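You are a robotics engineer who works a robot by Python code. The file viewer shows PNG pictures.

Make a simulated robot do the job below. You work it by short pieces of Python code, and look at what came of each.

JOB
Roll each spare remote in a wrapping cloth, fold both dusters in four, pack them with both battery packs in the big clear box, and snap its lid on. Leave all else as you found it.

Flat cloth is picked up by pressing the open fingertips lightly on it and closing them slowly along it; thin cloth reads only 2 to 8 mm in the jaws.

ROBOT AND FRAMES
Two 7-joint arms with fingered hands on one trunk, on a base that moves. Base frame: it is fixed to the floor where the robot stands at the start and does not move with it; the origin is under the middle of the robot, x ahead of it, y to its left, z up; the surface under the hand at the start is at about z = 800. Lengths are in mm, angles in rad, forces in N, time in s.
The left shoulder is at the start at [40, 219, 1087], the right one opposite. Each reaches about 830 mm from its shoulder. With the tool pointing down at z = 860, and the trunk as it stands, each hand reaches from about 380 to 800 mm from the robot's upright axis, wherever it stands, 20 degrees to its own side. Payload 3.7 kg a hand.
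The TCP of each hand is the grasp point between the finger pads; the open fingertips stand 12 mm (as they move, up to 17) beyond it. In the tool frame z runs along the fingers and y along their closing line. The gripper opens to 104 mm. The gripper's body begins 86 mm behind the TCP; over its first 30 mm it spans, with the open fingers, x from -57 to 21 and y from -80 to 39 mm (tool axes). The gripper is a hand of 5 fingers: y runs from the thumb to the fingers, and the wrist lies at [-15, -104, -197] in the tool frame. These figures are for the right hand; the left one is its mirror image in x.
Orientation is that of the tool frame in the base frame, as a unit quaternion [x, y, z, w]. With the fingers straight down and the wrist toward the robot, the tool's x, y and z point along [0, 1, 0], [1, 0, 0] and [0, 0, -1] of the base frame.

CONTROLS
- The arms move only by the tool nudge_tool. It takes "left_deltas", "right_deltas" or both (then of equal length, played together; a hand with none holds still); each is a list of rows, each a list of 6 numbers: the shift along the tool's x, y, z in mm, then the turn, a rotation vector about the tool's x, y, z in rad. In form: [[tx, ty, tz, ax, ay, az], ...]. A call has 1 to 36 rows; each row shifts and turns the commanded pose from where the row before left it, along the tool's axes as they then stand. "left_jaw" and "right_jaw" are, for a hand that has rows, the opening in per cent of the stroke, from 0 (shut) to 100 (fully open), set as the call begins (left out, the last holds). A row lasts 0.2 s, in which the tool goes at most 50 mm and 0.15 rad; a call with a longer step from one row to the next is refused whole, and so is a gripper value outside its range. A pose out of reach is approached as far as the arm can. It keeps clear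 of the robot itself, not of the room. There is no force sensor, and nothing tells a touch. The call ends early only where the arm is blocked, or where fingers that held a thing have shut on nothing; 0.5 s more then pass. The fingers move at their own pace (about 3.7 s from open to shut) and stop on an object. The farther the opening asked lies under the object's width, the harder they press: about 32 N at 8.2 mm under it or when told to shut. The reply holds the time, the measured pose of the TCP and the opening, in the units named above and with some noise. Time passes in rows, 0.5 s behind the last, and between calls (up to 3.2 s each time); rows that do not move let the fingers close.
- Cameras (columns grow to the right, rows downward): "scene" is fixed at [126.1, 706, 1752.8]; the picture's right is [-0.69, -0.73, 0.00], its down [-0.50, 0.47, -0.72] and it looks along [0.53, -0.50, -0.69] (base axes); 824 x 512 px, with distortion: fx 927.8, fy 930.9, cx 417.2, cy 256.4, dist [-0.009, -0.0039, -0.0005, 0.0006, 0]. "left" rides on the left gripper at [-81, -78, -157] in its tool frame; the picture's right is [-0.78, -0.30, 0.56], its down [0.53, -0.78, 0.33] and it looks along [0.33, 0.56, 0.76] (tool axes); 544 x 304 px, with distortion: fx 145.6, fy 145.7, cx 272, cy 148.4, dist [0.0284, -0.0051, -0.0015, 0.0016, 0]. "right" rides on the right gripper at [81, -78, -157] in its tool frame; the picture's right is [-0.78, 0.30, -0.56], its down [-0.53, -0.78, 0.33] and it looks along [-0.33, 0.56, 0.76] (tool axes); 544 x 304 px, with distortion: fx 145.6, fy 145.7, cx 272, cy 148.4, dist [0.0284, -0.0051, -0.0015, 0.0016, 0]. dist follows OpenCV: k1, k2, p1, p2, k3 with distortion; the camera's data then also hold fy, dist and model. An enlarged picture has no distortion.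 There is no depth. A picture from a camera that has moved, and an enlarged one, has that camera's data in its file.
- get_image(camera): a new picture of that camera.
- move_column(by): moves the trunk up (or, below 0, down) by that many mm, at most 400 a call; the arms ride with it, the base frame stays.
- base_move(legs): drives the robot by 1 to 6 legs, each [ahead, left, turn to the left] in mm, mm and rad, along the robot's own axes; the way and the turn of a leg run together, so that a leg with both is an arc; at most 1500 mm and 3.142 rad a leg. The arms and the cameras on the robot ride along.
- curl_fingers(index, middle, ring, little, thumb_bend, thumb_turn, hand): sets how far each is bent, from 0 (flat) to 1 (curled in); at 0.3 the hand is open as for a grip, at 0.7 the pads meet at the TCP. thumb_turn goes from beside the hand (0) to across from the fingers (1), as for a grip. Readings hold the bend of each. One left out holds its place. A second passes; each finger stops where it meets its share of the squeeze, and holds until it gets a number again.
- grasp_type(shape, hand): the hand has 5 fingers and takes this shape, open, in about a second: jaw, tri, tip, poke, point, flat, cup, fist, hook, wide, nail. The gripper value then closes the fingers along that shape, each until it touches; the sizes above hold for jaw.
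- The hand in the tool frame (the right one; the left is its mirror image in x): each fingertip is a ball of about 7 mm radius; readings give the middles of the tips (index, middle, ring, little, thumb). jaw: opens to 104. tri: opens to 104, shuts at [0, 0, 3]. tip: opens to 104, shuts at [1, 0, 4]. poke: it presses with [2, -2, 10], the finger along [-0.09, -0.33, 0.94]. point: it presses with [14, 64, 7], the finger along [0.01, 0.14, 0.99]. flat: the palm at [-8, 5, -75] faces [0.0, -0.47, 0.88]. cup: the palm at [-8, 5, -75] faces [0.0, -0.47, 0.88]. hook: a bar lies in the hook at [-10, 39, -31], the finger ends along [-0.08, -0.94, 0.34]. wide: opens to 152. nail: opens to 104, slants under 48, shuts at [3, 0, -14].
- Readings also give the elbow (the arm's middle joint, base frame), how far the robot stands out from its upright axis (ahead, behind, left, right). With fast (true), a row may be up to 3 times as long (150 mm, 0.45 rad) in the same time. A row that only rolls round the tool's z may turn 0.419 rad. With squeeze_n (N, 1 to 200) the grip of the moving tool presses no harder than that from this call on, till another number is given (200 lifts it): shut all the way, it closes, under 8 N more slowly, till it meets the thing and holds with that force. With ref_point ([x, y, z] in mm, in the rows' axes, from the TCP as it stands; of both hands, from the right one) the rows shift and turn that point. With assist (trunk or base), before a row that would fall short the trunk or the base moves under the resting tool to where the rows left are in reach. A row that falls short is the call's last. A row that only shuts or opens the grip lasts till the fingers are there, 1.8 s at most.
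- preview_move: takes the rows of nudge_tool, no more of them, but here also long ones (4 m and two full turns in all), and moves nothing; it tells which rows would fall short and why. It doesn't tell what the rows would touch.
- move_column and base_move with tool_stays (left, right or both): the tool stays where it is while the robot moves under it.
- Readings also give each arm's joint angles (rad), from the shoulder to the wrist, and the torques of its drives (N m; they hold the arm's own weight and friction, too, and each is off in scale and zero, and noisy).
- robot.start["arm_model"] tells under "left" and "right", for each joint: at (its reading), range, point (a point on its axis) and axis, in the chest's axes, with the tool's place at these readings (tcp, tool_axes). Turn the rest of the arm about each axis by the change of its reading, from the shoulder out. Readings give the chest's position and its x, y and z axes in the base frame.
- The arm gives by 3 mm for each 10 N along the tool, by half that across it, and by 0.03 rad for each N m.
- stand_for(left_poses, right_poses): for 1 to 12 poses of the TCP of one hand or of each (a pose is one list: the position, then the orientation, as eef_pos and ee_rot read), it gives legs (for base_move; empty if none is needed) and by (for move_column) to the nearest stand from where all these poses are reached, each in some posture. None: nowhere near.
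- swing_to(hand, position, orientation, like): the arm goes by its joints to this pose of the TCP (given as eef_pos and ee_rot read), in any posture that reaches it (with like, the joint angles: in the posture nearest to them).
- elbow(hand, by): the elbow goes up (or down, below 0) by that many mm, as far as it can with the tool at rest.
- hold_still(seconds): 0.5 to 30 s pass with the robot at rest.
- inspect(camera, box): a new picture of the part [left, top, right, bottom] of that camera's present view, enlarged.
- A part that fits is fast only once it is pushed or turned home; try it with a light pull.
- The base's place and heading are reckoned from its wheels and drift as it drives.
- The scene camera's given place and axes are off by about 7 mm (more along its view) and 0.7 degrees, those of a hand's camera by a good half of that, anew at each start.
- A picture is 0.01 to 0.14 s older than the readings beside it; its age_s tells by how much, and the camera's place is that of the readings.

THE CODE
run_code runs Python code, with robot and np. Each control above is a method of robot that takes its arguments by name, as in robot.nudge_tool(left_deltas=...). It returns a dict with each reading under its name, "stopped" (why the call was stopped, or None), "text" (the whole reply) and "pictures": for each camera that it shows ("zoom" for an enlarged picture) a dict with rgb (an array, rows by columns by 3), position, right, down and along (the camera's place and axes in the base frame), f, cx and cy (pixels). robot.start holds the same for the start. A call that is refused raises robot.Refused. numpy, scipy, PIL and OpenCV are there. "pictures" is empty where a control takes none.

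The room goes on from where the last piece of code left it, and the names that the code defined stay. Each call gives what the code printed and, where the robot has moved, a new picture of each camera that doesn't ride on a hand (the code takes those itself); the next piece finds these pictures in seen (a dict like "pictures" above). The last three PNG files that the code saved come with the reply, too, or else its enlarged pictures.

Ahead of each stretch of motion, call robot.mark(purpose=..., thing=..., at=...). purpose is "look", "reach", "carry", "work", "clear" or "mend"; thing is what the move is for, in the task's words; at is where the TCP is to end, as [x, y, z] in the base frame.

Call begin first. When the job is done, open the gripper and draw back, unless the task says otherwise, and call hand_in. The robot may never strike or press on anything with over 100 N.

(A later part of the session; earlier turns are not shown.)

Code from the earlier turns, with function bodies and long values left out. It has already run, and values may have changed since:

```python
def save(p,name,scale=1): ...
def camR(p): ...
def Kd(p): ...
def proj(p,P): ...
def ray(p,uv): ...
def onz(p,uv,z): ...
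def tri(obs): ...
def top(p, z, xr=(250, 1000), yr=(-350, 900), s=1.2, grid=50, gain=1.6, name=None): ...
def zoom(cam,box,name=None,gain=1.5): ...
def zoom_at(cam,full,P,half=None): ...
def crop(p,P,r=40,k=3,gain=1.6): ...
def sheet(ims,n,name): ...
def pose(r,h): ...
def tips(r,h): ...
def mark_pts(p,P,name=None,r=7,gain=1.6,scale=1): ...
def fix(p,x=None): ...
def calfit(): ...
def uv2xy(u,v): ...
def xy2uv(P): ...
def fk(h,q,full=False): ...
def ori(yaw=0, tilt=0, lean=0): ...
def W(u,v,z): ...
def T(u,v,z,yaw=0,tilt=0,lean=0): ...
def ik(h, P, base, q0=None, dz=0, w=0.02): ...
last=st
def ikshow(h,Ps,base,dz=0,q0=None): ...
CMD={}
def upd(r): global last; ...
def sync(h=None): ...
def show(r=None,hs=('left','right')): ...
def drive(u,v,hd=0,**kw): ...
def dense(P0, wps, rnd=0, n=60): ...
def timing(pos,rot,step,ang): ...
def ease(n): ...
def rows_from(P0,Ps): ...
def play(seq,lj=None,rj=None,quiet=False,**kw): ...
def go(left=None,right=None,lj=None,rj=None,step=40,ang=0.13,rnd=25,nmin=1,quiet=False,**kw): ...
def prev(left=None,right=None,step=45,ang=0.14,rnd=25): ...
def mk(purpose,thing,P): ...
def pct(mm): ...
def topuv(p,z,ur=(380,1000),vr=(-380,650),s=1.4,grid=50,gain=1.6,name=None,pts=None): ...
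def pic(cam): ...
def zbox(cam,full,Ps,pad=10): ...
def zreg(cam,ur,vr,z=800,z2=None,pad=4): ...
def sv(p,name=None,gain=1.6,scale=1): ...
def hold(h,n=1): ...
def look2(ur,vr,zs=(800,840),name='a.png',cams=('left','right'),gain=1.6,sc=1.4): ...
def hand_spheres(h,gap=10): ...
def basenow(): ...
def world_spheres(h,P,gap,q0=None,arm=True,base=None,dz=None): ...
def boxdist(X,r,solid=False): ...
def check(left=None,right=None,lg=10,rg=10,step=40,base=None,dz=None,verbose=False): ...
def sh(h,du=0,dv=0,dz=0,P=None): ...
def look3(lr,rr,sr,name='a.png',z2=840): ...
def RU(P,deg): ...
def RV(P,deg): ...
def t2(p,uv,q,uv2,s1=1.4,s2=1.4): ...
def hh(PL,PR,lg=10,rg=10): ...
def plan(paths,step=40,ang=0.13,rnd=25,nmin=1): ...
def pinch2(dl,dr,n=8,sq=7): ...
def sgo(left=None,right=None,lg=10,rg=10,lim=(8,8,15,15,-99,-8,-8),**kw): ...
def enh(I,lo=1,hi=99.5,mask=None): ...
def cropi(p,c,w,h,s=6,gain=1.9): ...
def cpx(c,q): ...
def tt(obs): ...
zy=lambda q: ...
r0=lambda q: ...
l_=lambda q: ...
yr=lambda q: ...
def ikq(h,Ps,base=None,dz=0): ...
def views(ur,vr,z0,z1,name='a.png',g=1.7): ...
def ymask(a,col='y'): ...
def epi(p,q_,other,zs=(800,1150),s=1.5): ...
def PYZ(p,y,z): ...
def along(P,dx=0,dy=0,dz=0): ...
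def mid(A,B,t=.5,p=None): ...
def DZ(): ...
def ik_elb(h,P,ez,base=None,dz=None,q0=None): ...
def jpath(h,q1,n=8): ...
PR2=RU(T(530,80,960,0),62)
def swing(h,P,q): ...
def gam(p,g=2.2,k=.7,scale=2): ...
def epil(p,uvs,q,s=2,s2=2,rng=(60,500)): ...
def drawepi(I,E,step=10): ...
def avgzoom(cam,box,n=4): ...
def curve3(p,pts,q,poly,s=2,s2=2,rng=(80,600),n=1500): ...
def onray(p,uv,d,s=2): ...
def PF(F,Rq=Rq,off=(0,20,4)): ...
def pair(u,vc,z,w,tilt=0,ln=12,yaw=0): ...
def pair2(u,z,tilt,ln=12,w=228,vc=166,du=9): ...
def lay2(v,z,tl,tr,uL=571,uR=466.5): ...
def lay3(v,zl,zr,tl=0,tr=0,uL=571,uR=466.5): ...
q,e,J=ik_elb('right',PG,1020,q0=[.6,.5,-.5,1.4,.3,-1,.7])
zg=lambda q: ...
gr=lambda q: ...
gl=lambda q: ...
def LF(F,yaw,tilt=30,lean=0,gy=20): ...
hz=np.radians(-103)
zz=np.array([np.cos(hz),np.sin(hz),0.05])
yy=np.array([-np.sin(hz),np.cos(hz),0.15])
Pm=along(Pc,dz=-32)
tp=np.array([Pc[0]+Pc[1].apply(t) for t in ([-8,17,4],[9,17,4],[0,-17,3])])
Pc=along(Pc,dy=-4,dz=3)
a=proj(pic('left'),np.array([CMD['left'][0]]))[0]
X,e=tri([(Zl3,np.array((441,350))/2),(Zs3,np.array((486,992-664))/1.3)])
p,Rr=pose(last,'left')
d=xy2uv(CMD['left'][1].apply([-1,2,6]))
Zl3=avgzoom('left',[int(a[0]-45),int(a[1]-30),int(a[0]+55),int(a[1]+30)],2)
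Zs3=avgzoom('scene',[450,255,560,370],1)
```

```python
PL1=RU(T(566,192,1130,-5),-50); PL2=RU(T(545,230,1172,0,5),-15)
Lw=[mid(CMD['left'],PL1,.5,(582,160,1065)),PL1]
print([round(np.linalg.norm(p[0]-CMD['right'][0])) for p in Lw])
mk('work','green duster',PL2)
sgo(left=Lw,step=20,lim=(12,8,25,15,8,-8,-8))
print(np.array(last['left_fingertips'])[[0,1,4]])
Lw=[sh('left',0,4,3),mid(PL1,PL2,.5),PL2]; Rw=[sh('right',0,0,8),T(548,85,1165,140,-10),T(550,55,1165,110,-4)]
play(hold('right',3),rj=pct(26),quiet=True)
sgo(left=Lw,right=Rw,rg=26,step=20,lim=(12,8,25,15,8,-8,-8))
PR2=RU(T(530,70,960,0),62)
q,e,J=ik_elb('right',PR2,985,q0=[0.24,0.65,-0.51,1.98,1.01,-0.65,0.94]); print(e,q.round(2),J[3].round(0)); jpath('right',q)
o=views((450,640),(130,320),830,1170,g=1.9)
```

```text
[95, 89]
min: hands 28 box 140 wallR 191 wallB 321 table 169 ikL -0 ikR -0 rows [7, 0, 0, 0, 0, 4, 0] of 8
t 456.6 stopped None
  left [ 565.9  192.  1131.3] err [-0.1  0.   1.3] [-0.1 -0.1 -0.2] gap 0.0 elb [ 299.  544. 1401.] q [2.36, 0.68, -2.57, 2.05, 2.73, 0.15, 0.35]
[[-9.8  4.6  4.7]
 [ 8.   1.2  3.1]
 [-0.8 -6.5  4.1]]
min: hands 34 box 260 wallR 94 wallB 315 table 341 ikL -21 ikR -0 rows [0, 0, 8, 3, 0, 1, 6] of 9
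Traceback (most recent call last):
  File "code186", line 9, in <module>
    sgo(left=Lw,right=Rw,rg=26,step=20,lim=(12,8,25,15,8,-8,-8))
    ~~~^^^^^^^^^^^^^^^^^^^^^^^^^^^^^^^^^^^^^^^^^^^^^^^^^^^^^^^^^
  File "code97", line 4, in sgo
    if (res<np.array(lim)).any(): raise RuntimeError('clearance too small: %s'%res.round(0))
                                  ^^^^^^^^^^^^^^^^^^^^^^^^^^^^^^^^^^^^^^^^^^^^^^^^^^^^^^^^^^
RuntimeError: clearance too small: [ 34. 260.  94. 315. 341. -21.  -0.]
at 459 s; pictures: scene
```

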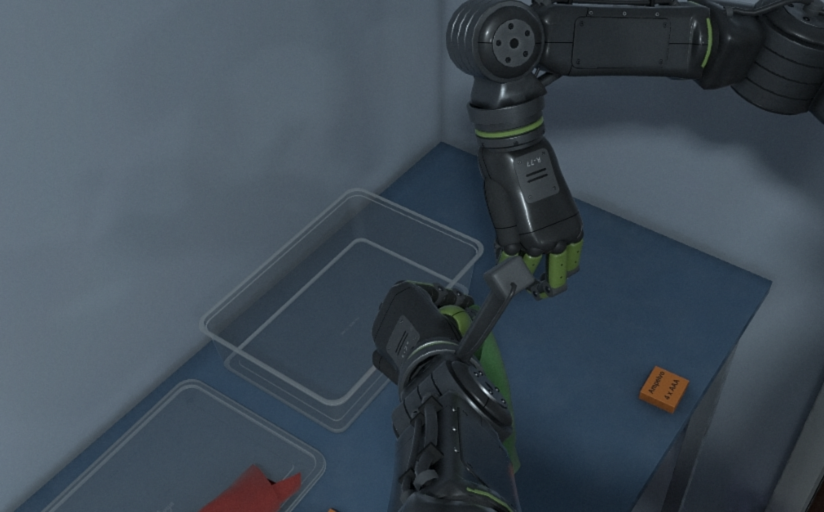

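```python
show()
PR2=RU(T(530,60,960,0),62)
qR,e,J=ik_elb('right',PR2,985,q0=[0.24,0.65,-0.51,1.98,1.01,-0.65,0.94]); print(e,qR.round(2),J[3].round(0)); jpath('right',qR)
qL,e,J=ik_elb('left',PL2,1270,q0=[1.73,0.87,-1.38,2.13,1.18,-1.35,1.4]); print(e,qL.round(2),J[3].round(0)); jpath('left',qL)
o=views((450,640),(100,290),800,1140,g=1.9)
```

```text
t 458.3 stopped None
  left [ 566.   191.9 1131.2] err [ 0.  -0.1  1.2] [-0.1 -0.1 -0.2] gap 0.0 elb [ 299.  544. 1401.] q [2.35, 0.68, -2.57, 2.05, 2.73, 0.15, 0.35]
  right [ 547.3  105.7 1134.5] err [-0.7  0.7 -0.5] [-0.1  0.2  0.1] gap 25.9 elb [ 421. -129. 1290.] q [1.74, 0.21, -1.45, 1.15, 2.07, -1.83, -1.64]
1.076422206094334e-08 [ 0.21  0.65 -0.45  1.96  1.09 -0.67  0.84] [ 181. -274.  985.]
[ 543.   99. 1137.] elb [ 418. -134. 1290.] wr [ 597.   89. 1354.]
[ 535.  115. 1077.] elb [ 419. -155. 1224.] wr [ 596.   71. 1288.]
[ 526.  131. 1031.] elb [ 406. -175. 1161.] wr [ 585.   47. 1229.]
[519. 141. 997.] elb [ 378. -195. 1104.] wr [ 567.   17. 1177.]
[518. 142. 974.] elb [ 339. -215. 1055.] wr [ 542.  -17. 1130.]
[523. 129. 961.] elb [ 291. -235. 1018.] wr [ 509.  -52. 1090.]
[529. 101. 956.] elb [ 237. -255.  995.] wr [ 469.  -88. 1060.]
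[530.  60. 960.] elb [ 181. -274.  985.] wr [ 426. -121. 1039.]
6.777153847870431e-08 [ 1.7   0.8  -1.31  2.09  1.17 -1.42  1.4 ] [ 341.  563. 1270.]
[ 561.  185. 1134.] elb [ 300.  539. 1402.] wr [ 459.  352. 1242.]
[ 506.  141. 1131.] elb [ 312.  542. 1384.] wr [ 456.  324. 1250.]
[ 463.  125. 1126.] elb [ 322.  544. 1366.] wr [ 452.  302. 1261.]
[ 441.  127. 1120.] elb [ 330.  547. 1347.] wr [ 446.  287. 1276.]
[ 444.  140. 1118.] elb [ 336.  551. 1328.] wr [ 441.  279. 1293.]
[ 468.  160. 1124.] elb [ 340.  554. 1308.] wr [ 435.  277. 1312.]
[ 505.  189. 1142.] elb [ 341.  559. 1289.] wr [ 429.  282. 1331.]
[ 545.  230. 1172.] elb [ 341.  563. 1270.] wr [ 424.  293. 1349.]
at 463 s; pictures: a.png
```

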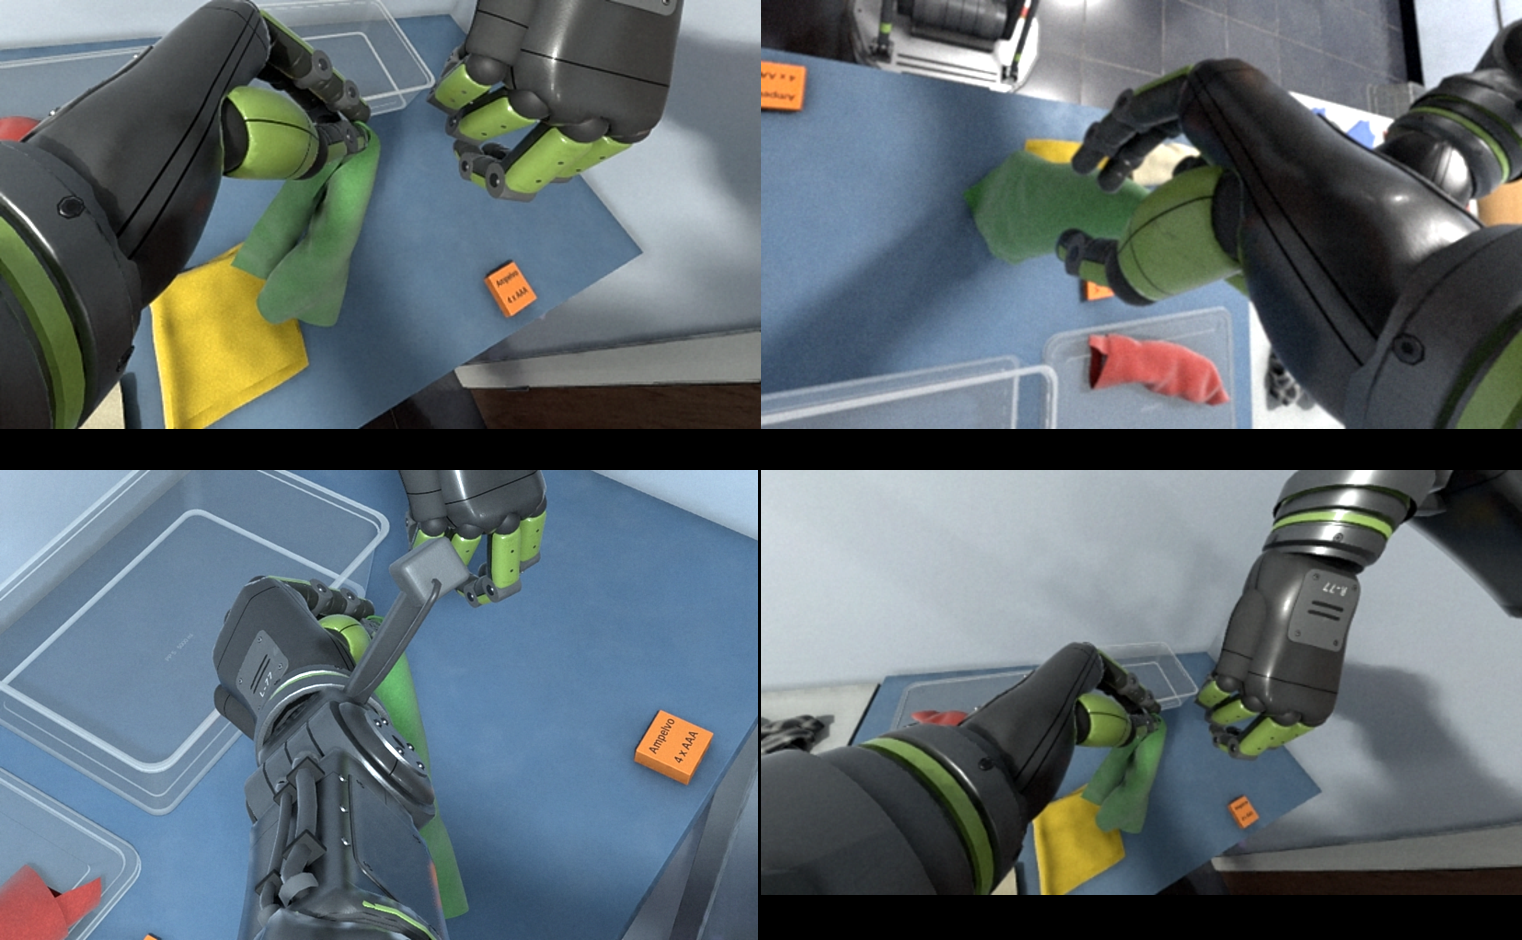

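```python
r=upd(robot.elbow(hand='left',by=-150)); show(hs=['left'])
Lw=[mid(CMD['left'],PL2,.5),PL2]; Rw=[T(548,75,1135,135,-8),T(550,40,1120,100,0)]
ikq('left',Lw,dz=DZ())
sgo(left=Lw,right=Rw,rg=26,step=24,lim=(12,8,25,15,8,-8,-8))
qR,e,J=ik_elb('right',PR2,985,q0=[0.24,0.65,-0.51,1.98,1.01,-0.65,0.94]); jpath('right',qR)
```

```text
t 463.8 stopped None
  left [ 566.   191.9 1131.1] err [ 0.  -0.1  1.1] [-0.1 -0.1 -0.2] gap 0.0 elb [ 300.  549. 1396.] q [2.34, 0.7, -2.54, 2.05, 2.87, 0.15, 0.2]
[ 556.  211. 1151.] err 0.0 [2.34, 0.79, -2.28, 2.09, 1.25, -0.52, 1.71] elb [ 286.  564. 1389.] wr [ 442.  331. 1302.]
[ 545.  230. 1172.] err 0.0 [2.5, 0.65, -2.28, 2.1, 1.41, -0.79, 1.6] elb [ 275.  530. 1437.] wr [ 424.  293. 1349.]
min: hands 31 box 259 wallR 56 wallB 313 table 340 ikL -20 ikR -0 rows [0, 0, 9, 3, 0, 1, 7] of 10
Traceback (most recent call last):
  File "code188", line 4, in <module>
    sgo(left=Lw,right=Rw,rg=26,step=24,lim=(12,8,25,15,8,-8,-8))
    ~~~^^^^^^^^^^^^^^^^^^^^^^^^^^^^^^^^^^^^^^^^^^^^^^^^^^^^^^^^^
  File "code97", line 4, in sgo
    if (res<np.array(lim)).any(): raise RuntimeError('clearance too small: %s'%res.round(0))
                                  ^^^^^^^^^^^^^^^^^^^^^^^^^^^^^^^^^^^^^^^^^^^^^^^^^^^^^^^^^^
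RuntimeError: clearance too small: [ 31. 259.  56. 313. 340. -20.  -0.]
at 464 s; pictures: scene
```

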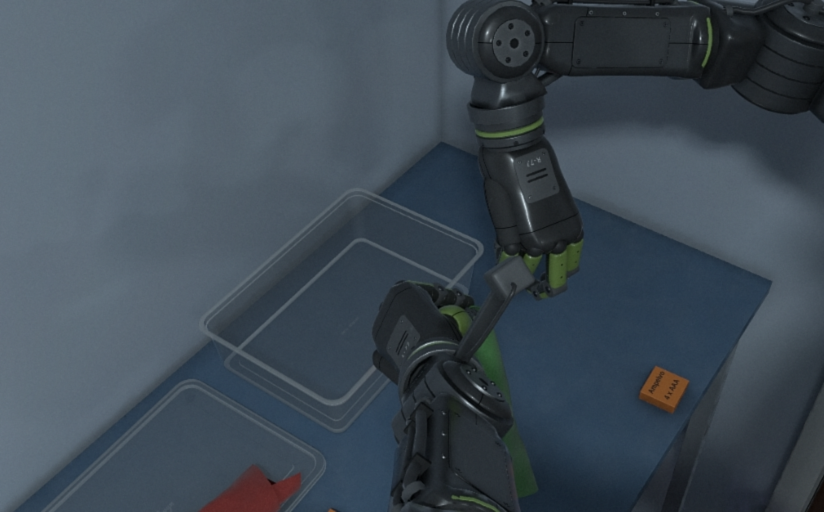

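```python
import inspect as _i
show()
V=views((430,760),(0,330),800,1160,'/tmp/v.png',1.0)
```

```text
t 463.8 stopped None
  left [ 566.   191.9 1131.1] err [ 0.  -0.1  1.1] [-0.1 -0.1 -0.2] gap 0.0 elb [ 300.  549. 1396.] q [2.34, 0.7, -2.54, 2.05, 2.87, 0.15, 0.2]
  right [ 547.4  106.1 1134.4] err [-0.6  1.1 -0.6] [-0.1  0.2  0.1] gap 25.9 elb [ 421. -129. 1290.] q [1.74, 0.21, -1.45, 1.15, 2.07, -1.83, -1.64]
at 464 s; pictures: v.png
```

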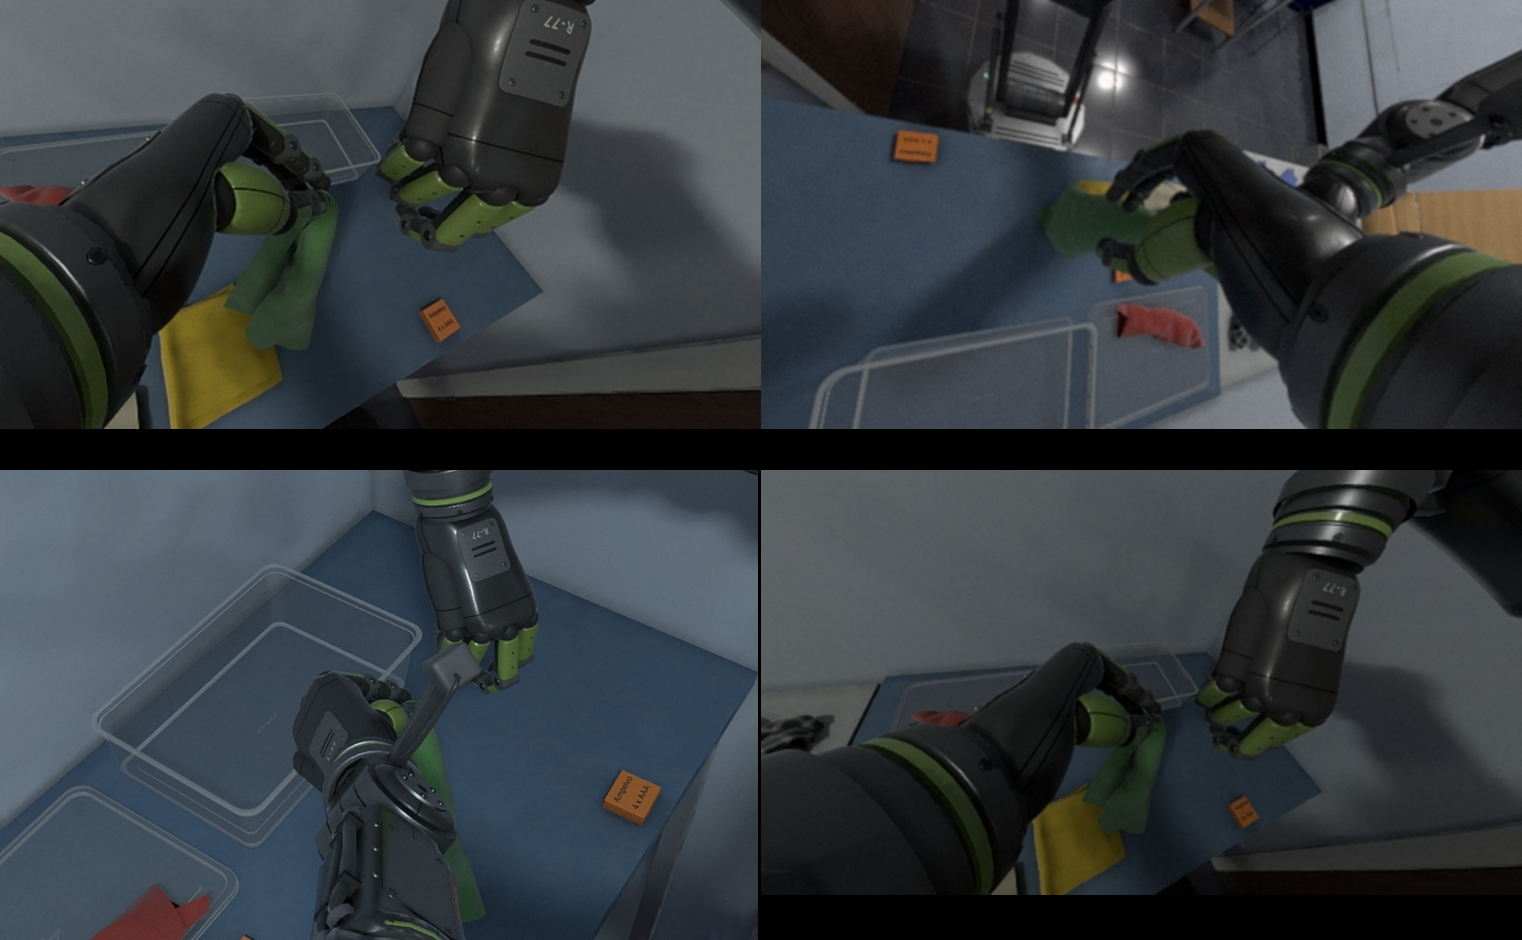

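```python
PL2=RU(T(545,230,1172,0,5),-15)
PR2=RU(T(530,60,960,0),62)
print(type(PL2), PL2)
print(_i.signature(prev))
try:
    r=prev(left=[PL2])
    print(r)
except Exception as e: print('E',e)
try:
    r=prev(right=[T(550,40,1120,100,0),T(545,20,1040,40,0),PR2])
    print(r)
except Exception as e: print('E',e)
```

```text
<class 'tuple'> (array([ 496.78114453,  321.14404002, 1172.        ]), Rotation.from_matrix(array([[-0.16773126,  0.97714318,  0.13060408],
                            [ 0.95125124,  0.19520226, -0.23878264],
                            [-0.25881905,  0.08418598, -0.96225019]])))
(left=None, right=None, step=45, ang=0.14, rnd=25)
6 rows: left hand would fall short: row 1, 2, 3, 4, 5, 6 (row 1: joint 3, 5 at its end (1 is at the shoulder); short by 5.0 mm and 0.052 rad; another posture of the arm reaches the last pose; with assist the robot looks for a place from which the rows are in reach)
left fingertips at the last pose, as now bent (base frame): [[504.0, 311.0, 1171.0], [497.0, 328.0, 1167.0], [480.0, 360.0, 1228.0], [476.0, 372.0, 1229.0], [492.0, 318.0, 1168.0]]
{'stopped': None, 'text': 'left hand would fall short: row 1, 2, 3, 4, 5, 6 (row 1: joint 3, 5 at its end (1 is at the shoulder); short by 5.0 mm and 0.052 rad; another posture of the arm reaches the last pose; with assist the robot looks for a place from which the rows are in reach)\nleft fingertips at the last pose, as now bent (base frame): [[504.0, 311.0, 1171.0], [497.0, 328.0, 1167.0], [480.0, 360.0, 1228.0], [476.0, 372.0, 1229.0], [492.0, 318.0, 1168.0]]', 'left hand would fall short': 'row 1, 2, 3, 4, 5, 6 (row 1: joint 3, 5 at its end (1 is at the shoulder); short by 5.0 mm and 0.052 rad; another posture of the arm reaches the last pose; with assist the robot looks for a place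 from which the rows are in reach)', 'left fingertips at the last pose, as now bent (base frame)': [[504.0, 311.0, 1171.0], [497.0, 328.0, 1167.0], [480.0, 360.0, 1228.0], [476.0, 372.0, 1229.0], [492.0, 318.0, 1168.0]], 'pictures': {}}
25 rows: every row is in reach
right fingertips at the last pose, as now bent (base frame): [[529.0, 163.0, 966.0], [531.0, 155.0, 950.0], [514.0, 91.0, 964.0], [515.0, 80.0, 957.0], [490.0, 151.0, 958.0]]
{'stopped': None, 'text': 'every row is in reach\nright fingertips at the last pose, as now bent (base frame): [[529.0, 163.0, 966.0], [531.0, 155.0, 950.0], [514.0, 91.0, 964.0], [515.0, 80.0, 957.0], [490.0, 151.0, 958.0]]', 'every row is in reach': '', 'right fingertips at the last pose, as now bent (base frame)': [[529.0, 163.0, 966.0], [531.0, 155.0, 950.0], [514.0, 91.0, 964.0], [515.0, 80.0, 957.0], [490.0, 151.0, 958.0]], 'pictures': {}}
at 464 s; pictures: scene
```

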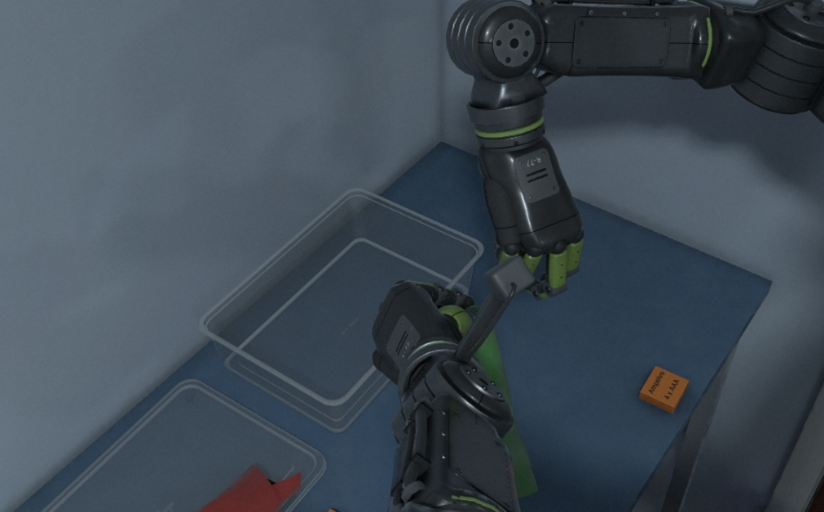

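```python
R1=T(550,40,1120,100,0); R2=T(545,20,1040,40,0)
print(check(right=[R1,R2,PR2]))
def steps(A,B,n):
    return [mid(A,B,t) for t in np.linspace(0,1,n+1)[1:]]
Ps=steps(pose('right'),R1,4)+steps(R1,R2,4)+steps(R2,PR2,5)
try:
    print(ikq('right',Ps,dz=DZ()))
except Exception as e: print(e)
qL=[1.7,0.8,-1.31,2.09,1.17,-1.42,1.4]
print(jpath('left',qL))
```

```text
min: hands 31 box 164 wallR -34 wallB 318 table 142 ikL -0 ikR -0 rows [0, 26, 23, 2, 26, 0, 24] of 27
[[ 3.05694644e+01  2.53622093e+02  1.81974779e+02  3.19841273e+02
   3.32502314e+02 -1.87509777e-05 -8.95274728e-06]
 [ 3.61395091e+01  2.53622093e+02  1.67173271e+02  3.18117291e+02
   3.32502314e+02 -1.59097908e-10 -4.50575222e-05]
 [ 4.13997443e+01  2.53622093e+02  1.49357183e+02  3.17594776e+02
   3.32502314e+02 -1.59097908e-10 -5.39065215e-05]
 [ 4.82839624e+01  2.53622093e+02  1.31307617e+02  3.18703199e+02
   3.32502314e+02 -1.59097908e-10 -5.47996751e-05]
 [ 5.65922594e+01  2.53622093e+02  1.13234875e+02  3.21419874e+02
   3.32502314e+02 -1.59097908e-10 -5.56052117e-05]
 [ 6.56274200e+01  2.53622093e+02  9.53433026e+01  3.25695466e+02
   3.32502314e+02 -1.59097908e-10 -5.64079541e-05]
 [ 7.67996875e+01  2.53622093e+02  7.78275217e+01  3.31454807e+02
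   3.32502314e+02 -1.59097908e-10 -5.72827933e-05]
 [ 8.89668010e+01  2.53622093e+02  6.10107079e+01  3.38990141e+02
   3.32502314e+02 -1.59097908e-10 -6.00190896e-05]
 [ 9.63870165e+01  2.53622093e+02  4.64092676e+01  3.50562975e+02
   3.32502314e+02 -1.59097908e-10 -7.42651513e-05]
 [ 1.01237060e+02  2.53622093e+02  3.44372877e+01  3.60203567e+02
   3.30394283e+02 -1.59097908e-10 -8.67200056e-05]
 [ 1.05080592e+02  2.49087735e+02  2.41876642e+01  3.60203567e+02
   3.20553614e+02 -1.59097908e-10 -9.42816523e-05]
 [ 1.07694402e+02  2.41171960e+02  1.57293282e+01  3.60203567e+02
   3.10712946e+02 -1.59097908e-10 -1.05507429e-04]
 [ 1.11731369e+02  2.33707445e+02  9.11722280e+00  3.60203567e+02
   3.00872277e+02 -1.59097908e-10 -1.19980420e-04]
 [ 1.17091628e+02  2.26742037e+02  4.36146186e+00  3.60203567e+02
   2.91031609e+02 -1.59097908e-10 -1.35016284e-04]
 [ 1.22737727e+02  2.20324190e+02  1.42183933e+00  3.60203567e+02
   2.81190940e+02 -1.59097908e-10 -1.45329817e-04]
 [ 1.28039847e+02  2.14373154e+02 -6.50659644e-02  3.60203567e+02
   2.71186109e+02 -1.59097908e-10 -1.43727937e-04]
 [ 1.34022556e+02  2.08109589e+02 -4.91303658e+00  3.60203567e+02
   2.60483586e+02 -1.59097908e-10 -8.64346269e-05]
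 [ 1.40417775e+02  2.01478526e+02 -1.18222730e+01  3.60203567e+02
   2.50878929e+02 -1.59097908e-10 -4.02150044e-05]
 [ 1.46748233e+02  1.95346307e+02 -1.80260029e+01  3.60203567e+02
   2.41020832e+02 -1.59097908e-10 -4.83087970e-05]
 [ 1.52515511e+02  1.89909806e+02 -2.33872949e+01  3.60203567e+02
   2.30924845e+02 -1.59097908e-10 -6.11478493e-05]
 [ 1.58942438e+02  1.83484981e+02 -2.77959041e+01  3.60203567e+02
   2.20623664e+02 -1.59097908e-10 -8.24130329e-05]
 [ 1.65975031e+02  1.78115621e+02 -3.11492690e+01  3.60203567e+02
   2.10153380e+02 -1.59097908e-10 -1.18939912e-04]
 [ 1.73557838e+02  1.72792164e+02 -3.33086041e+01  3.60203567e+02
   1.99552891e+02 -1.59097908e-10 -1.78082463e-04]
 [ 1.80012964e+02  1.68096114e+02 -3.39517640e+01  3.60203567e+02
   1.81739142e+02 -1.59097908e-10 -2.52789523e-04]
 [ 1.85688611e+02  1.65212327e+02 -3.23715248e+01  3.60203567e+02
   1.63295394e+02 -1.59097908e-10 -3.05955495e-04]
 [ 1.90047353e+02  1.64332776e+02 -2.91773595e+01  3.60203567e+02
   1.49404030e+02 -1.59097908e-10 -2.33992924e-04]
 [ 1.91850588e+02  1.64324073e+02 -2.66431485e+01  3.60203567e+02
   1.42003193e+02 -1.59097908e-10 -1.19371117e-04]]
Traceback (most recent call last):
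  File "code191", line 5, in <module>
    Ps=steps(pose('right'),R1,4)+steps(R1,R2,4)+steps(R2,PR2,5)
             ~~~~^^^^^^^^^
TypeError: pose() missing 1 required positional argument: 'h'
at 464 s; pictures: none, as the robot has not moved
```

```python
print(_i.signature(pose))
qL=[1.7,0.8,-1.31,2.09,1.17,-1.42,1.4]
print(jpath('left',qL))
qR=[0.21,0.65,-0.45,1.96,1.09,-0.67,0.84]
print(jpath('right',qR))
print(check(right=[T(550,40,1120,125,0)]))
print(last['text'][:2500])
```

```text
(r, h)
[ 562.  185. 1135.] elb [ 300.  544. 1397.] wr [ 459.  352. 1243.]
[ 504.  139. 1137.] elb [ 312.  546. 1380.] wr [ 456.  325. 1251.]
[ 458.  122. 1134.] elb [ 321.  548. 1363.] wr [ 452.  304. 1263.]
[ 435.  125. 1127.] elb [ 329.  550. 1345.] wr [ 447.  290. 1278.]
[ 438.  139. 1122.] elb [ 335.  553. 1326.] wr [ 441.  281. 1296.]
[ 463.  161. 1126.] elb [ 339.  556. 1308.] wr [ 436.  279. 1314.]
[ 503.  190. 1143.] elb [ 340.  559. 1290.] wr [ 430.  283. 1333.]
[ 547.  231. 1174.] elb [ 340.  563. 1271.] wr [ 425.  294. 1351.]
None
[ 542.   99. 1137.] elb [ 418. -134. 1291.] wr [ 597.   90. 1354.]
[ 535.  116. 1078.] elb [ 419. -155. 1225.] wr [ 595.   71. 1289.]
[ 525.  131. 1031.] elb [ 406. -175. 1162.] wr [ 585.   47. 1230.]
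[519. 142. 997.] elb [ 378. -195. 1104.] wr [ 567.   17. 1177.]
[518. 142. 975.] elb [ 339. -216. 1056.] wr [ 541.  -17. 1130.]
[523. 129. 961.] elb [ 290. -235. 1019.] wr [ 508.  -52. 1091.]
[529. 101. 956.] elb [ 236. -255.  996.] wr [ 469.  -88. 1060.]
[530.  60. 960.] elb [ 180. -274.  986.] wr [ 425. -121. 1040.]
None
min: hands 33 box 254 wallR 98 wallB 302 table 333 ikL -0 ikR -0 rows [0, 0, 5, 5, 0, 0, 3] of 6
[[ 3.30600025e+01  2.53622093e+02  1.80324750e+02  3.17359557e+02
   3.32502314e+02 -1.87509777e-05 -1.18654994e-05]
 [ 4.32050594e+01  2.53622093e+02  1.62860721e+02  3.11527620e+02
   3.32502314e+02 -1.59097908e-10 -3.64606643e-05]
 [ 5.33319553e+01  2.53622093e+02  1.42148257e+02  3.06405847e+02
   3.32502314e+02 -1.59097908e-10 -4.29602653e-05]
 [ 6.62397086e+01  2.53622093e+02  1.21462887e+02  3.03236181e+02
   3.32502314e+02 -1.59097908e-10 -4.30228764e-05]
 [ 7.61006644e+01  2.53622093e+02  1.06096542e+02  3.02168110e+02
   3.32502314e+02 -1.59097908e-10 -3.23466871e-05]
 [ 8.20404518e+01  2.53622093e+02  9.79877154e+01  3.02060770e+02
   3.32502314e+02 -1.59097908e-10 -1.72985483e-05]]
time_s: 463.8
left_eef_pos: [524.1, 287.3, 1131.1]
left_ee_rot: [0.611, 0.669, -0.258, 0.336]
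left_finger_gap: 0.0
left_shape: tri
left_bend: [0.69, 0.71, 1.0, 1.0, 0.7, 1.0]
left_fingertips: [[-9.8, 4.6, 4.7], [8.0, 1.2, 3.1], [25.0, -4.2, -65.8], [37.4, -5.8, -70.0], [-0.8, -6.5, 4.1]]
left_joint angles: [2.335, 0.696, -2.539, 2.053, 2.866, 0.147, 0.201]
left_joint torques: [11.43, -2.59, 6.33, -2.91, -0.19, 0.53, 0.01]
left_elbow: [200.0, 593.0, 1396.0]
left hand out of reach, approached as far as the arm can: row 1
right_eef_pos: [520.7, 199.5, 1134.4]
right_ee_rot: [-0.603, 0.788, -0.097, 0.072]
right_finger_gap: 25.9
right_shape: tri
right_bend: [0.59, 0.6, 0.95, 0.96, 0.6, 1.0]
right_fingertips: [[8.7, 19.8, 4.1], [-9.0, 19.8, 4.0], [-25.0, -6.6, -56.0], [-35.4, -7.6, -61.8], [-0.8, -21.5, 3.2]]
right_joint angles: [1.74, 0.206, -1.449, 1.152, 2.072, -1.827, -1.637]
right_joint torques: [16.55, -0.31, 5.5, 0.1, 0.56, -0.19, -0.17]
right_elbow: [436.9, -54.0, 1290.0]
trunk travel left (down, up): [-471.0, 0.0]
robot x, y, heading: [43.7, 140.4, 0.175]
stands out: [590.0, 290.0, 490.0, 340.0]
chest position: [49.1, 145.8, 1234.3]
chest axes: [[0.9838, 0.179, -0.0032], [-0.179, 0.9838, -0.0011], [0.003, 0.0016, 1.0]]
at 464 s; pictures: none, as the robot has not moved
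```

```python
l=pic('left'); s=pic('scene'); r=pic('right')
print(t2(l,(306,347),s,(535,492),1.4,1))
print(t2(l,(306,347),s,(520,497),1.4,1))
z1=zoom('left',[130,130,270,270]) if 'zoom' in globals() else None
sheet([gam(z1,1.8,0.8,1.6)],'/tmp/a.png') if False else None
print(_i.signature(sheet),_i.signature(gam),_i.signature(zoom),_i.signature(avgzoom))
```

```text
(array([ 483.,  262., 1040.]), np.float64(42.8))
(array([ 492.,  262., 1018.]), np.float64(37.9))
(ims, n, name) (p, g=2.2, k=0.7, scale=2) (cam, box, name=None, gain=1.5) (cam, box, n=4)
at 464 s; pictures: 1004_zoom.png
```

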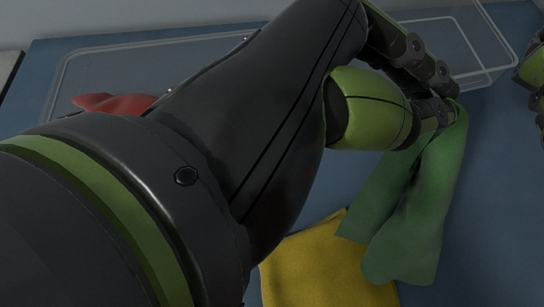

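```python
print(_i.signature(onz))
for nm,p,px in [('l a',l,(306/1.4,347/1.4)),('l b',l,(255/1.4,347/1.4)),('l c',l,(226/1.4,307/1.4)),('s',s,(535,492)),('r',r,((1042-761)/1.4,215/1.4))]:
    print(nm,[np.round(xy2uv(onz(p,*px,z)),0).tolist() if True else 0 for z in (800,850,900,950)])
```

```text
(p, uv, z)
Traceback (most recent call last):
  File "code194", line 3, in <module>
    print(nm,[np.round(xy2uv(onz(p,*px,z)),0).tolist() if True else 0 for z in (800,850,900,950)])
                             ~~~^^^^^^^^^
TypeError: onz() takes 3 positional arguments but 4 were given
at 464 s; pictures: none, as the robot has not moved
```

```python
for nm,p,px in [('l a',l,(306/1.4,347/1.4)),('l b',l,(255/1.4,347/1.4)),('l c',l,(226/1.4,307/1.4)),('s',s,(535,492)),('r',r,((1042-761)/1.4,215/1.4))]:
    print(nm,[np.round(xy2uv(onz(p,px,z)),0).tolist() for z in (800,850,900,950)])
```

```text
l a [[[569.0, 271.0, 800.0]], [[560.0, 270.0, 850.0]], [[551.0, 270.0, 900.0]], [[542.0, 269.0, 950.0]]]
l b [[[599.0, 355.0, 800.0]], [[587.0, 345.0, 850.0]], [[575.0, 336.0, 900.0]], [[563.0, 327.0, 950.0]]]
l c [[[687.0, 404.0, 800.0]], [[666.0, 390.0, 850.0]], [[645.0, 375.0, 900.0]], [[624.0, 361.0, 950.0]]]
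s [[[502.0, 122.0, 800.0]], [[489.0, 151.0, 850.0]], [[476.0, 180.0, 900.0]], [[463.0, 208.0, 950.0]]]
r [[[490.0, 28.0, 800.0]], [[496.0, 27.0, 850.0]], [[502.0, 26.0, 900.0]], [[507.0, 25.0, 950.0]]]
at 464 s; pictures: none, as the robot has not moved
```

```python
for nm,p,px in [('l a',V['l'],(306/1.4,347/1.4)),('l b',V['l'],(255/1.4,347/1.4)),('l c',V['l'],(226/1.4,307/1.4)),('s',s,(535,492)),('r',V['r'],((1042-761)/1.4,215/1.4))]:
    print(nm,[np.round(xy2uv(onz(p,px,z)),0).tolist() for z in (800,850,900,950)])
print(t2(V['l'],(306,347),s,(535,492),1.4,1))
print(t2(V['l'],(306,347),V['r'],(1042-761,215),1.4,1.4))
```

```text
l a [[[497.0, 140.0, 800.0]], [[495.0, 152.0, 850.0]], [[494.0, 165.0, 900.0]], [[492.0, 178.0, 950.0]]]
l b [[[523.0, 209.0, 800.0]], [[518.0, 215.0, 850.0]], [[514.0, 220.0, 900.0]], [[510.0, 226.0, 950.0]]]
l c [[[585.0, 237.0, 800.0]], [[574.0, 240.0, 850.0]], [[564.0, 243.0, 900.0]], [[553.0, 246.0, 950.0]]]
s [[[502.0, 122.0, 800.0]], [[489.0, 151.0, 850.0]], [[476.0, 180.0, 900.0]], [[463.0, 208.0, 950.0]]]
r [[[544.0, 115.0, 800.0]], [[544.0, 105.0, 850.0]], [[545.0, 95.0, 900.0]], [[545.0, 86.0, 950.0]]]
(array([493., 149., 843.]), np.float64(3.1))
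(array([521., 125., 737.]), np.float64(22.3))
at 464 s; pictures: none, as the robot has not moved
```

```python
R1=T(556,25,1130,140,-5)
mk('mend','green duster',R1)
sgo(right=[R1],lim=(12,8,25,15,8,-8,-8))
mk('mend','green duster',PL2)
swing('left',PL2,qL)
show()
print(jpath('right',qR))
V=views((430,760),(60,380),800,1180,'/tmp/v.png',1.5)
```

```text
min: hands 39 box 254 wallR 120 wallB 292 table 333 ikL -0 ikR -0 rows [0, 0, 3, 3, 0, 0, 1] of 4
t 466.0 stopped None
  right [ 555.3   26.2 1130.4] err [-0.7  1.2  0.4] [ 0.1 -0.1 -0.2] gap 25.9 elb [ 406. -198. 1268.] q [1.67, 0.43, -1.38, 1.17, 2.14, -1.84, -1.54]
t 469.7 stopped None
  left [ 544.3  229.5 1172.9] err [0. 0. 0.] [0. 0. 0.] gap 0.0 elb [ 346.  561. 1266.] q [1.68, 0.77, -1.27, 2.1, 1.16, -1.47, 1.42]
t 469.7 stopped None
  left [ 544.3  229.5 1172.9] err [0. 0. 0.] [0. 0. 0.] gap 0.0 elb [ 346.  561. 1266.] q [1.68, 0.77, -1.27, 2.1, 1.16, -1.47, 1.42]
  right [ 555.2   25.9 1129.8] err [-0.8  0.9 -0.2] [ 0.1 -0.1 -0.2] gap 25.9 elb [ 406. -199. 1270.] q [1.68, 0.43, -1.41, 1.17, 2.16, -1.83, -1.55]
[ 550.   20. 1133.] elb [ 402. -204. 1270.] wr [ 625.  -25. 1338.]
[ 544.   43. 1071.] elb [ 400. -214. 1211.] wr [ 616.  -24. 1272.]
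[ 534.   66. 1022.] elb [ 385. -223. 1154.] wr [ 598.  -30. 1214.]
[526.  87. 986.] elb [ 360. -233. 1103.] wr [ 573.  -41. 1163.]
[523. 100. 962.] elb [ 324. -243. 1058.] wr [ 542.  -57. 1120.]
[525. 101. 951.] elb [ 281. -253. 1023.] wr [ 507.  -77. 1085.]
[529.  87. 950.] elb [ 232. -264.  998.] wr [ 468.  -99. 1057.]
[530.  60. 959.] elb [ 180. -274.  985.] wr [ 425. -121. 1038.]
None
at 474 s; pictures: scene, v.png
```

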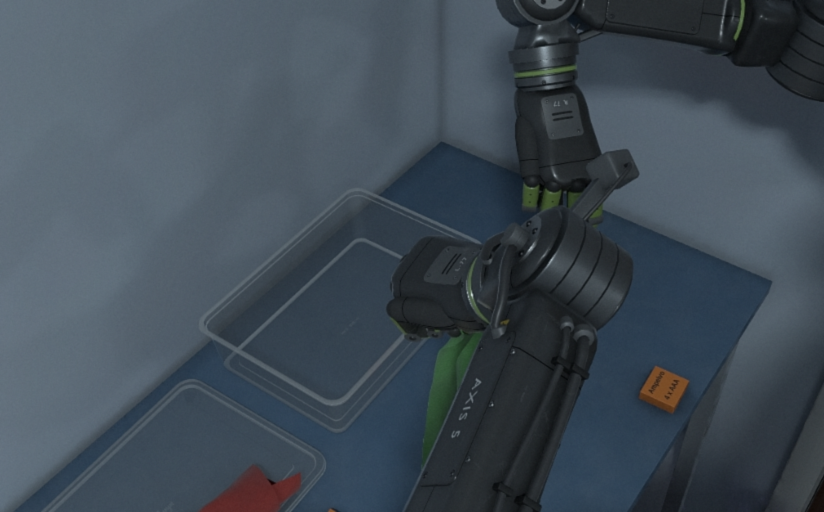

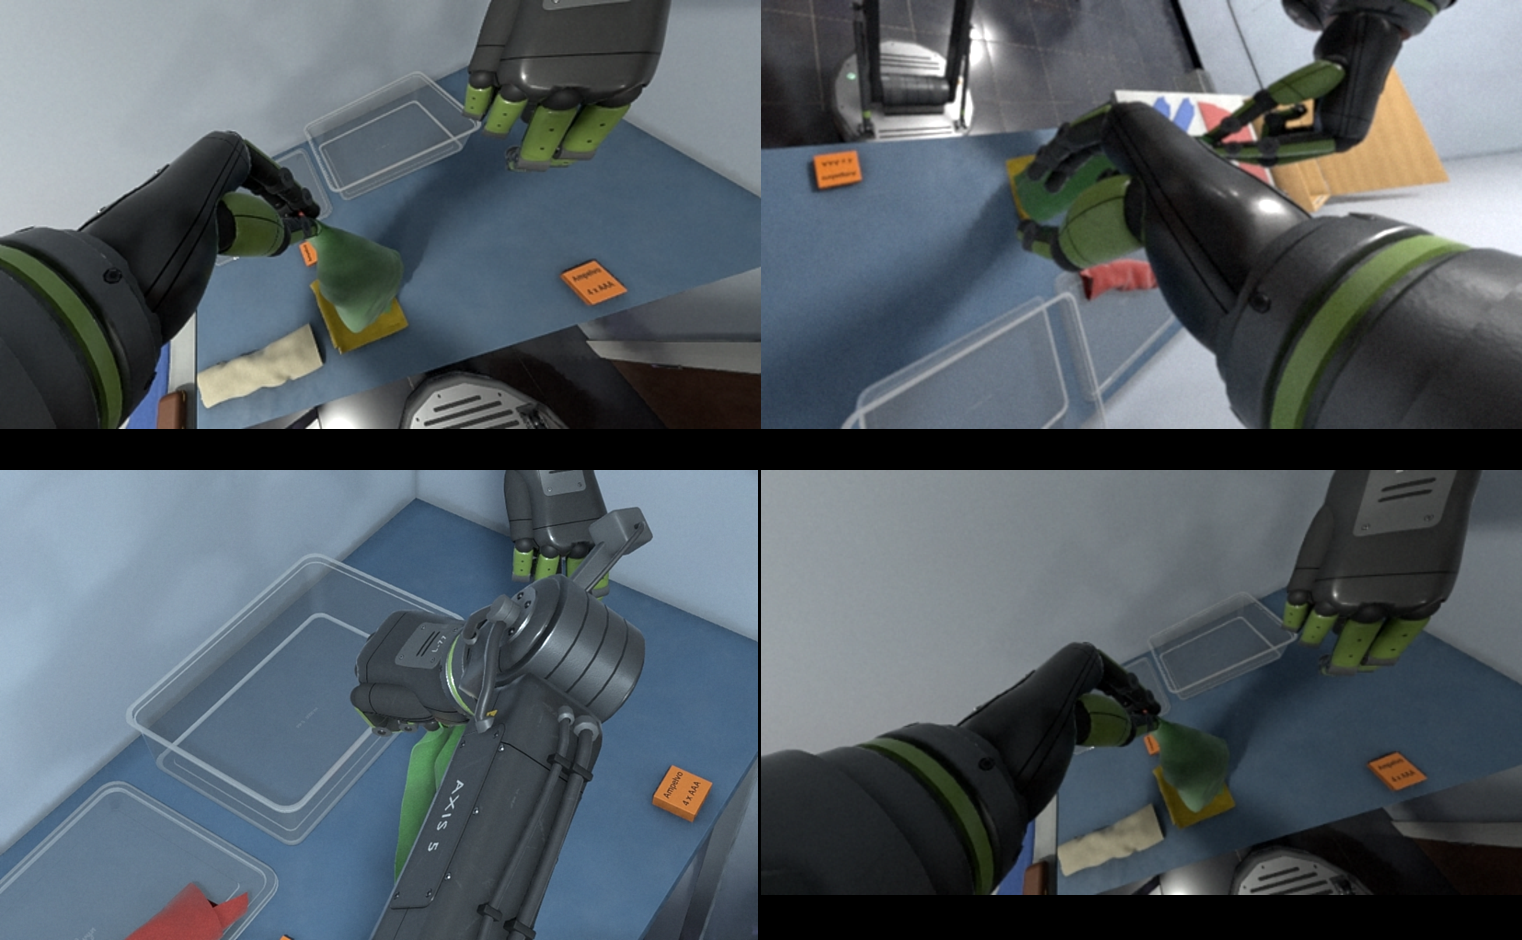

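```python
mk('reach','green duster',PR2)
swing('right',PR2,qR)
show()
V=views((430,680),(120,350),800,1180,'/tmp/v.png',1.5)
```

```text
t 477.3 stopped None
  right [529.8  59.4 960.1] err [0. 0. 0.] [0. 0. 0.] gap 25.9 elb [ 178. -275.  988.] q [0.19, 0.67, -0.43, 1.98, 1.1, -0.66, 0.84]
t 477.3 stopped None
  left [ 544.6  228.7 1173. ] err [ 0.3 -0.8  0.1] [ 0.3 -0.2  0. ] gap 0.0 elb [ 346.  563. 1265.] q [1.68, 0.77, -1.27, 2.1, 1.16, -1.46, 1.41]
  right [529.8  59.4 960.1] err [0. 0. 0.] [0. 0. 0.] gap 25.9 elb [ 178. -275.  988.] q [0.19, 0.67, -0.43, 1.98, 1.1, -0.66, 0.84]
at 477 s; pictures: scene, v.png
```

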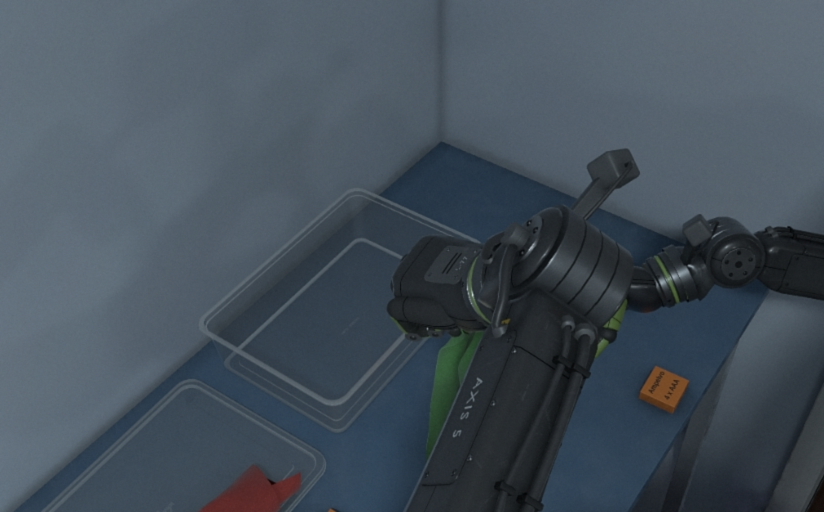

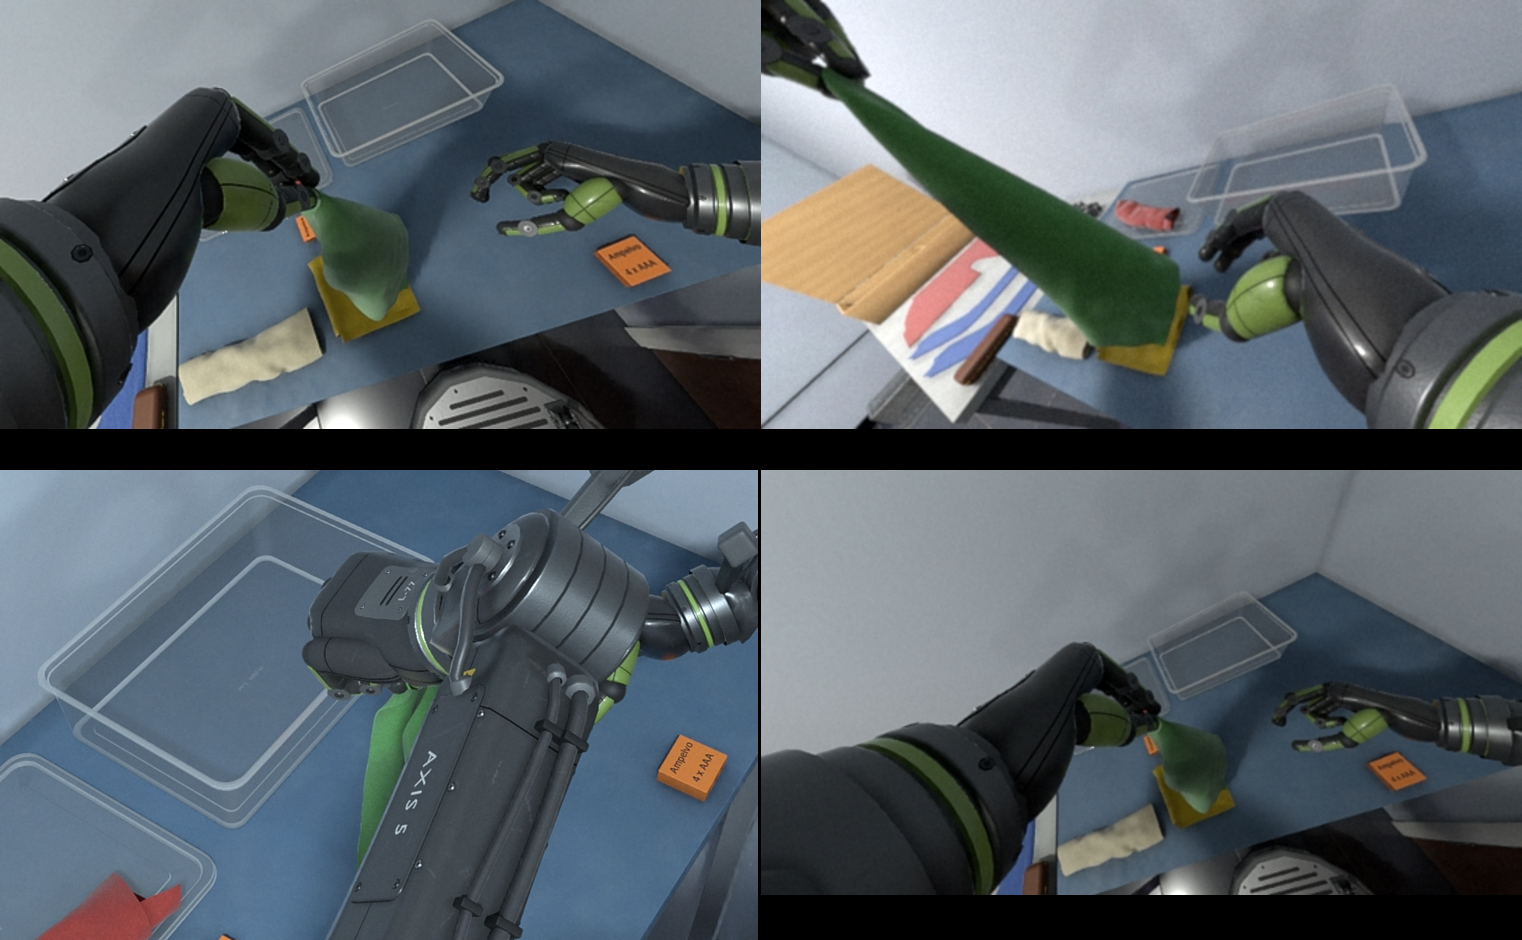

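```python
A=avgzoom('right',[130,100,330,250],4)
B=avgzoom('left',[240,150,380,260],4)
C=avgzoom('scene',[370,310,560,460],3)
sheet([gam(A,2.0,0.7,1.4),gam(B,2.0,0.7,1.4),gam(C,2.0,0.7,0.92)],2,'/tmp/a.png')
```

```text
at 477 s; pictures: a.png
```

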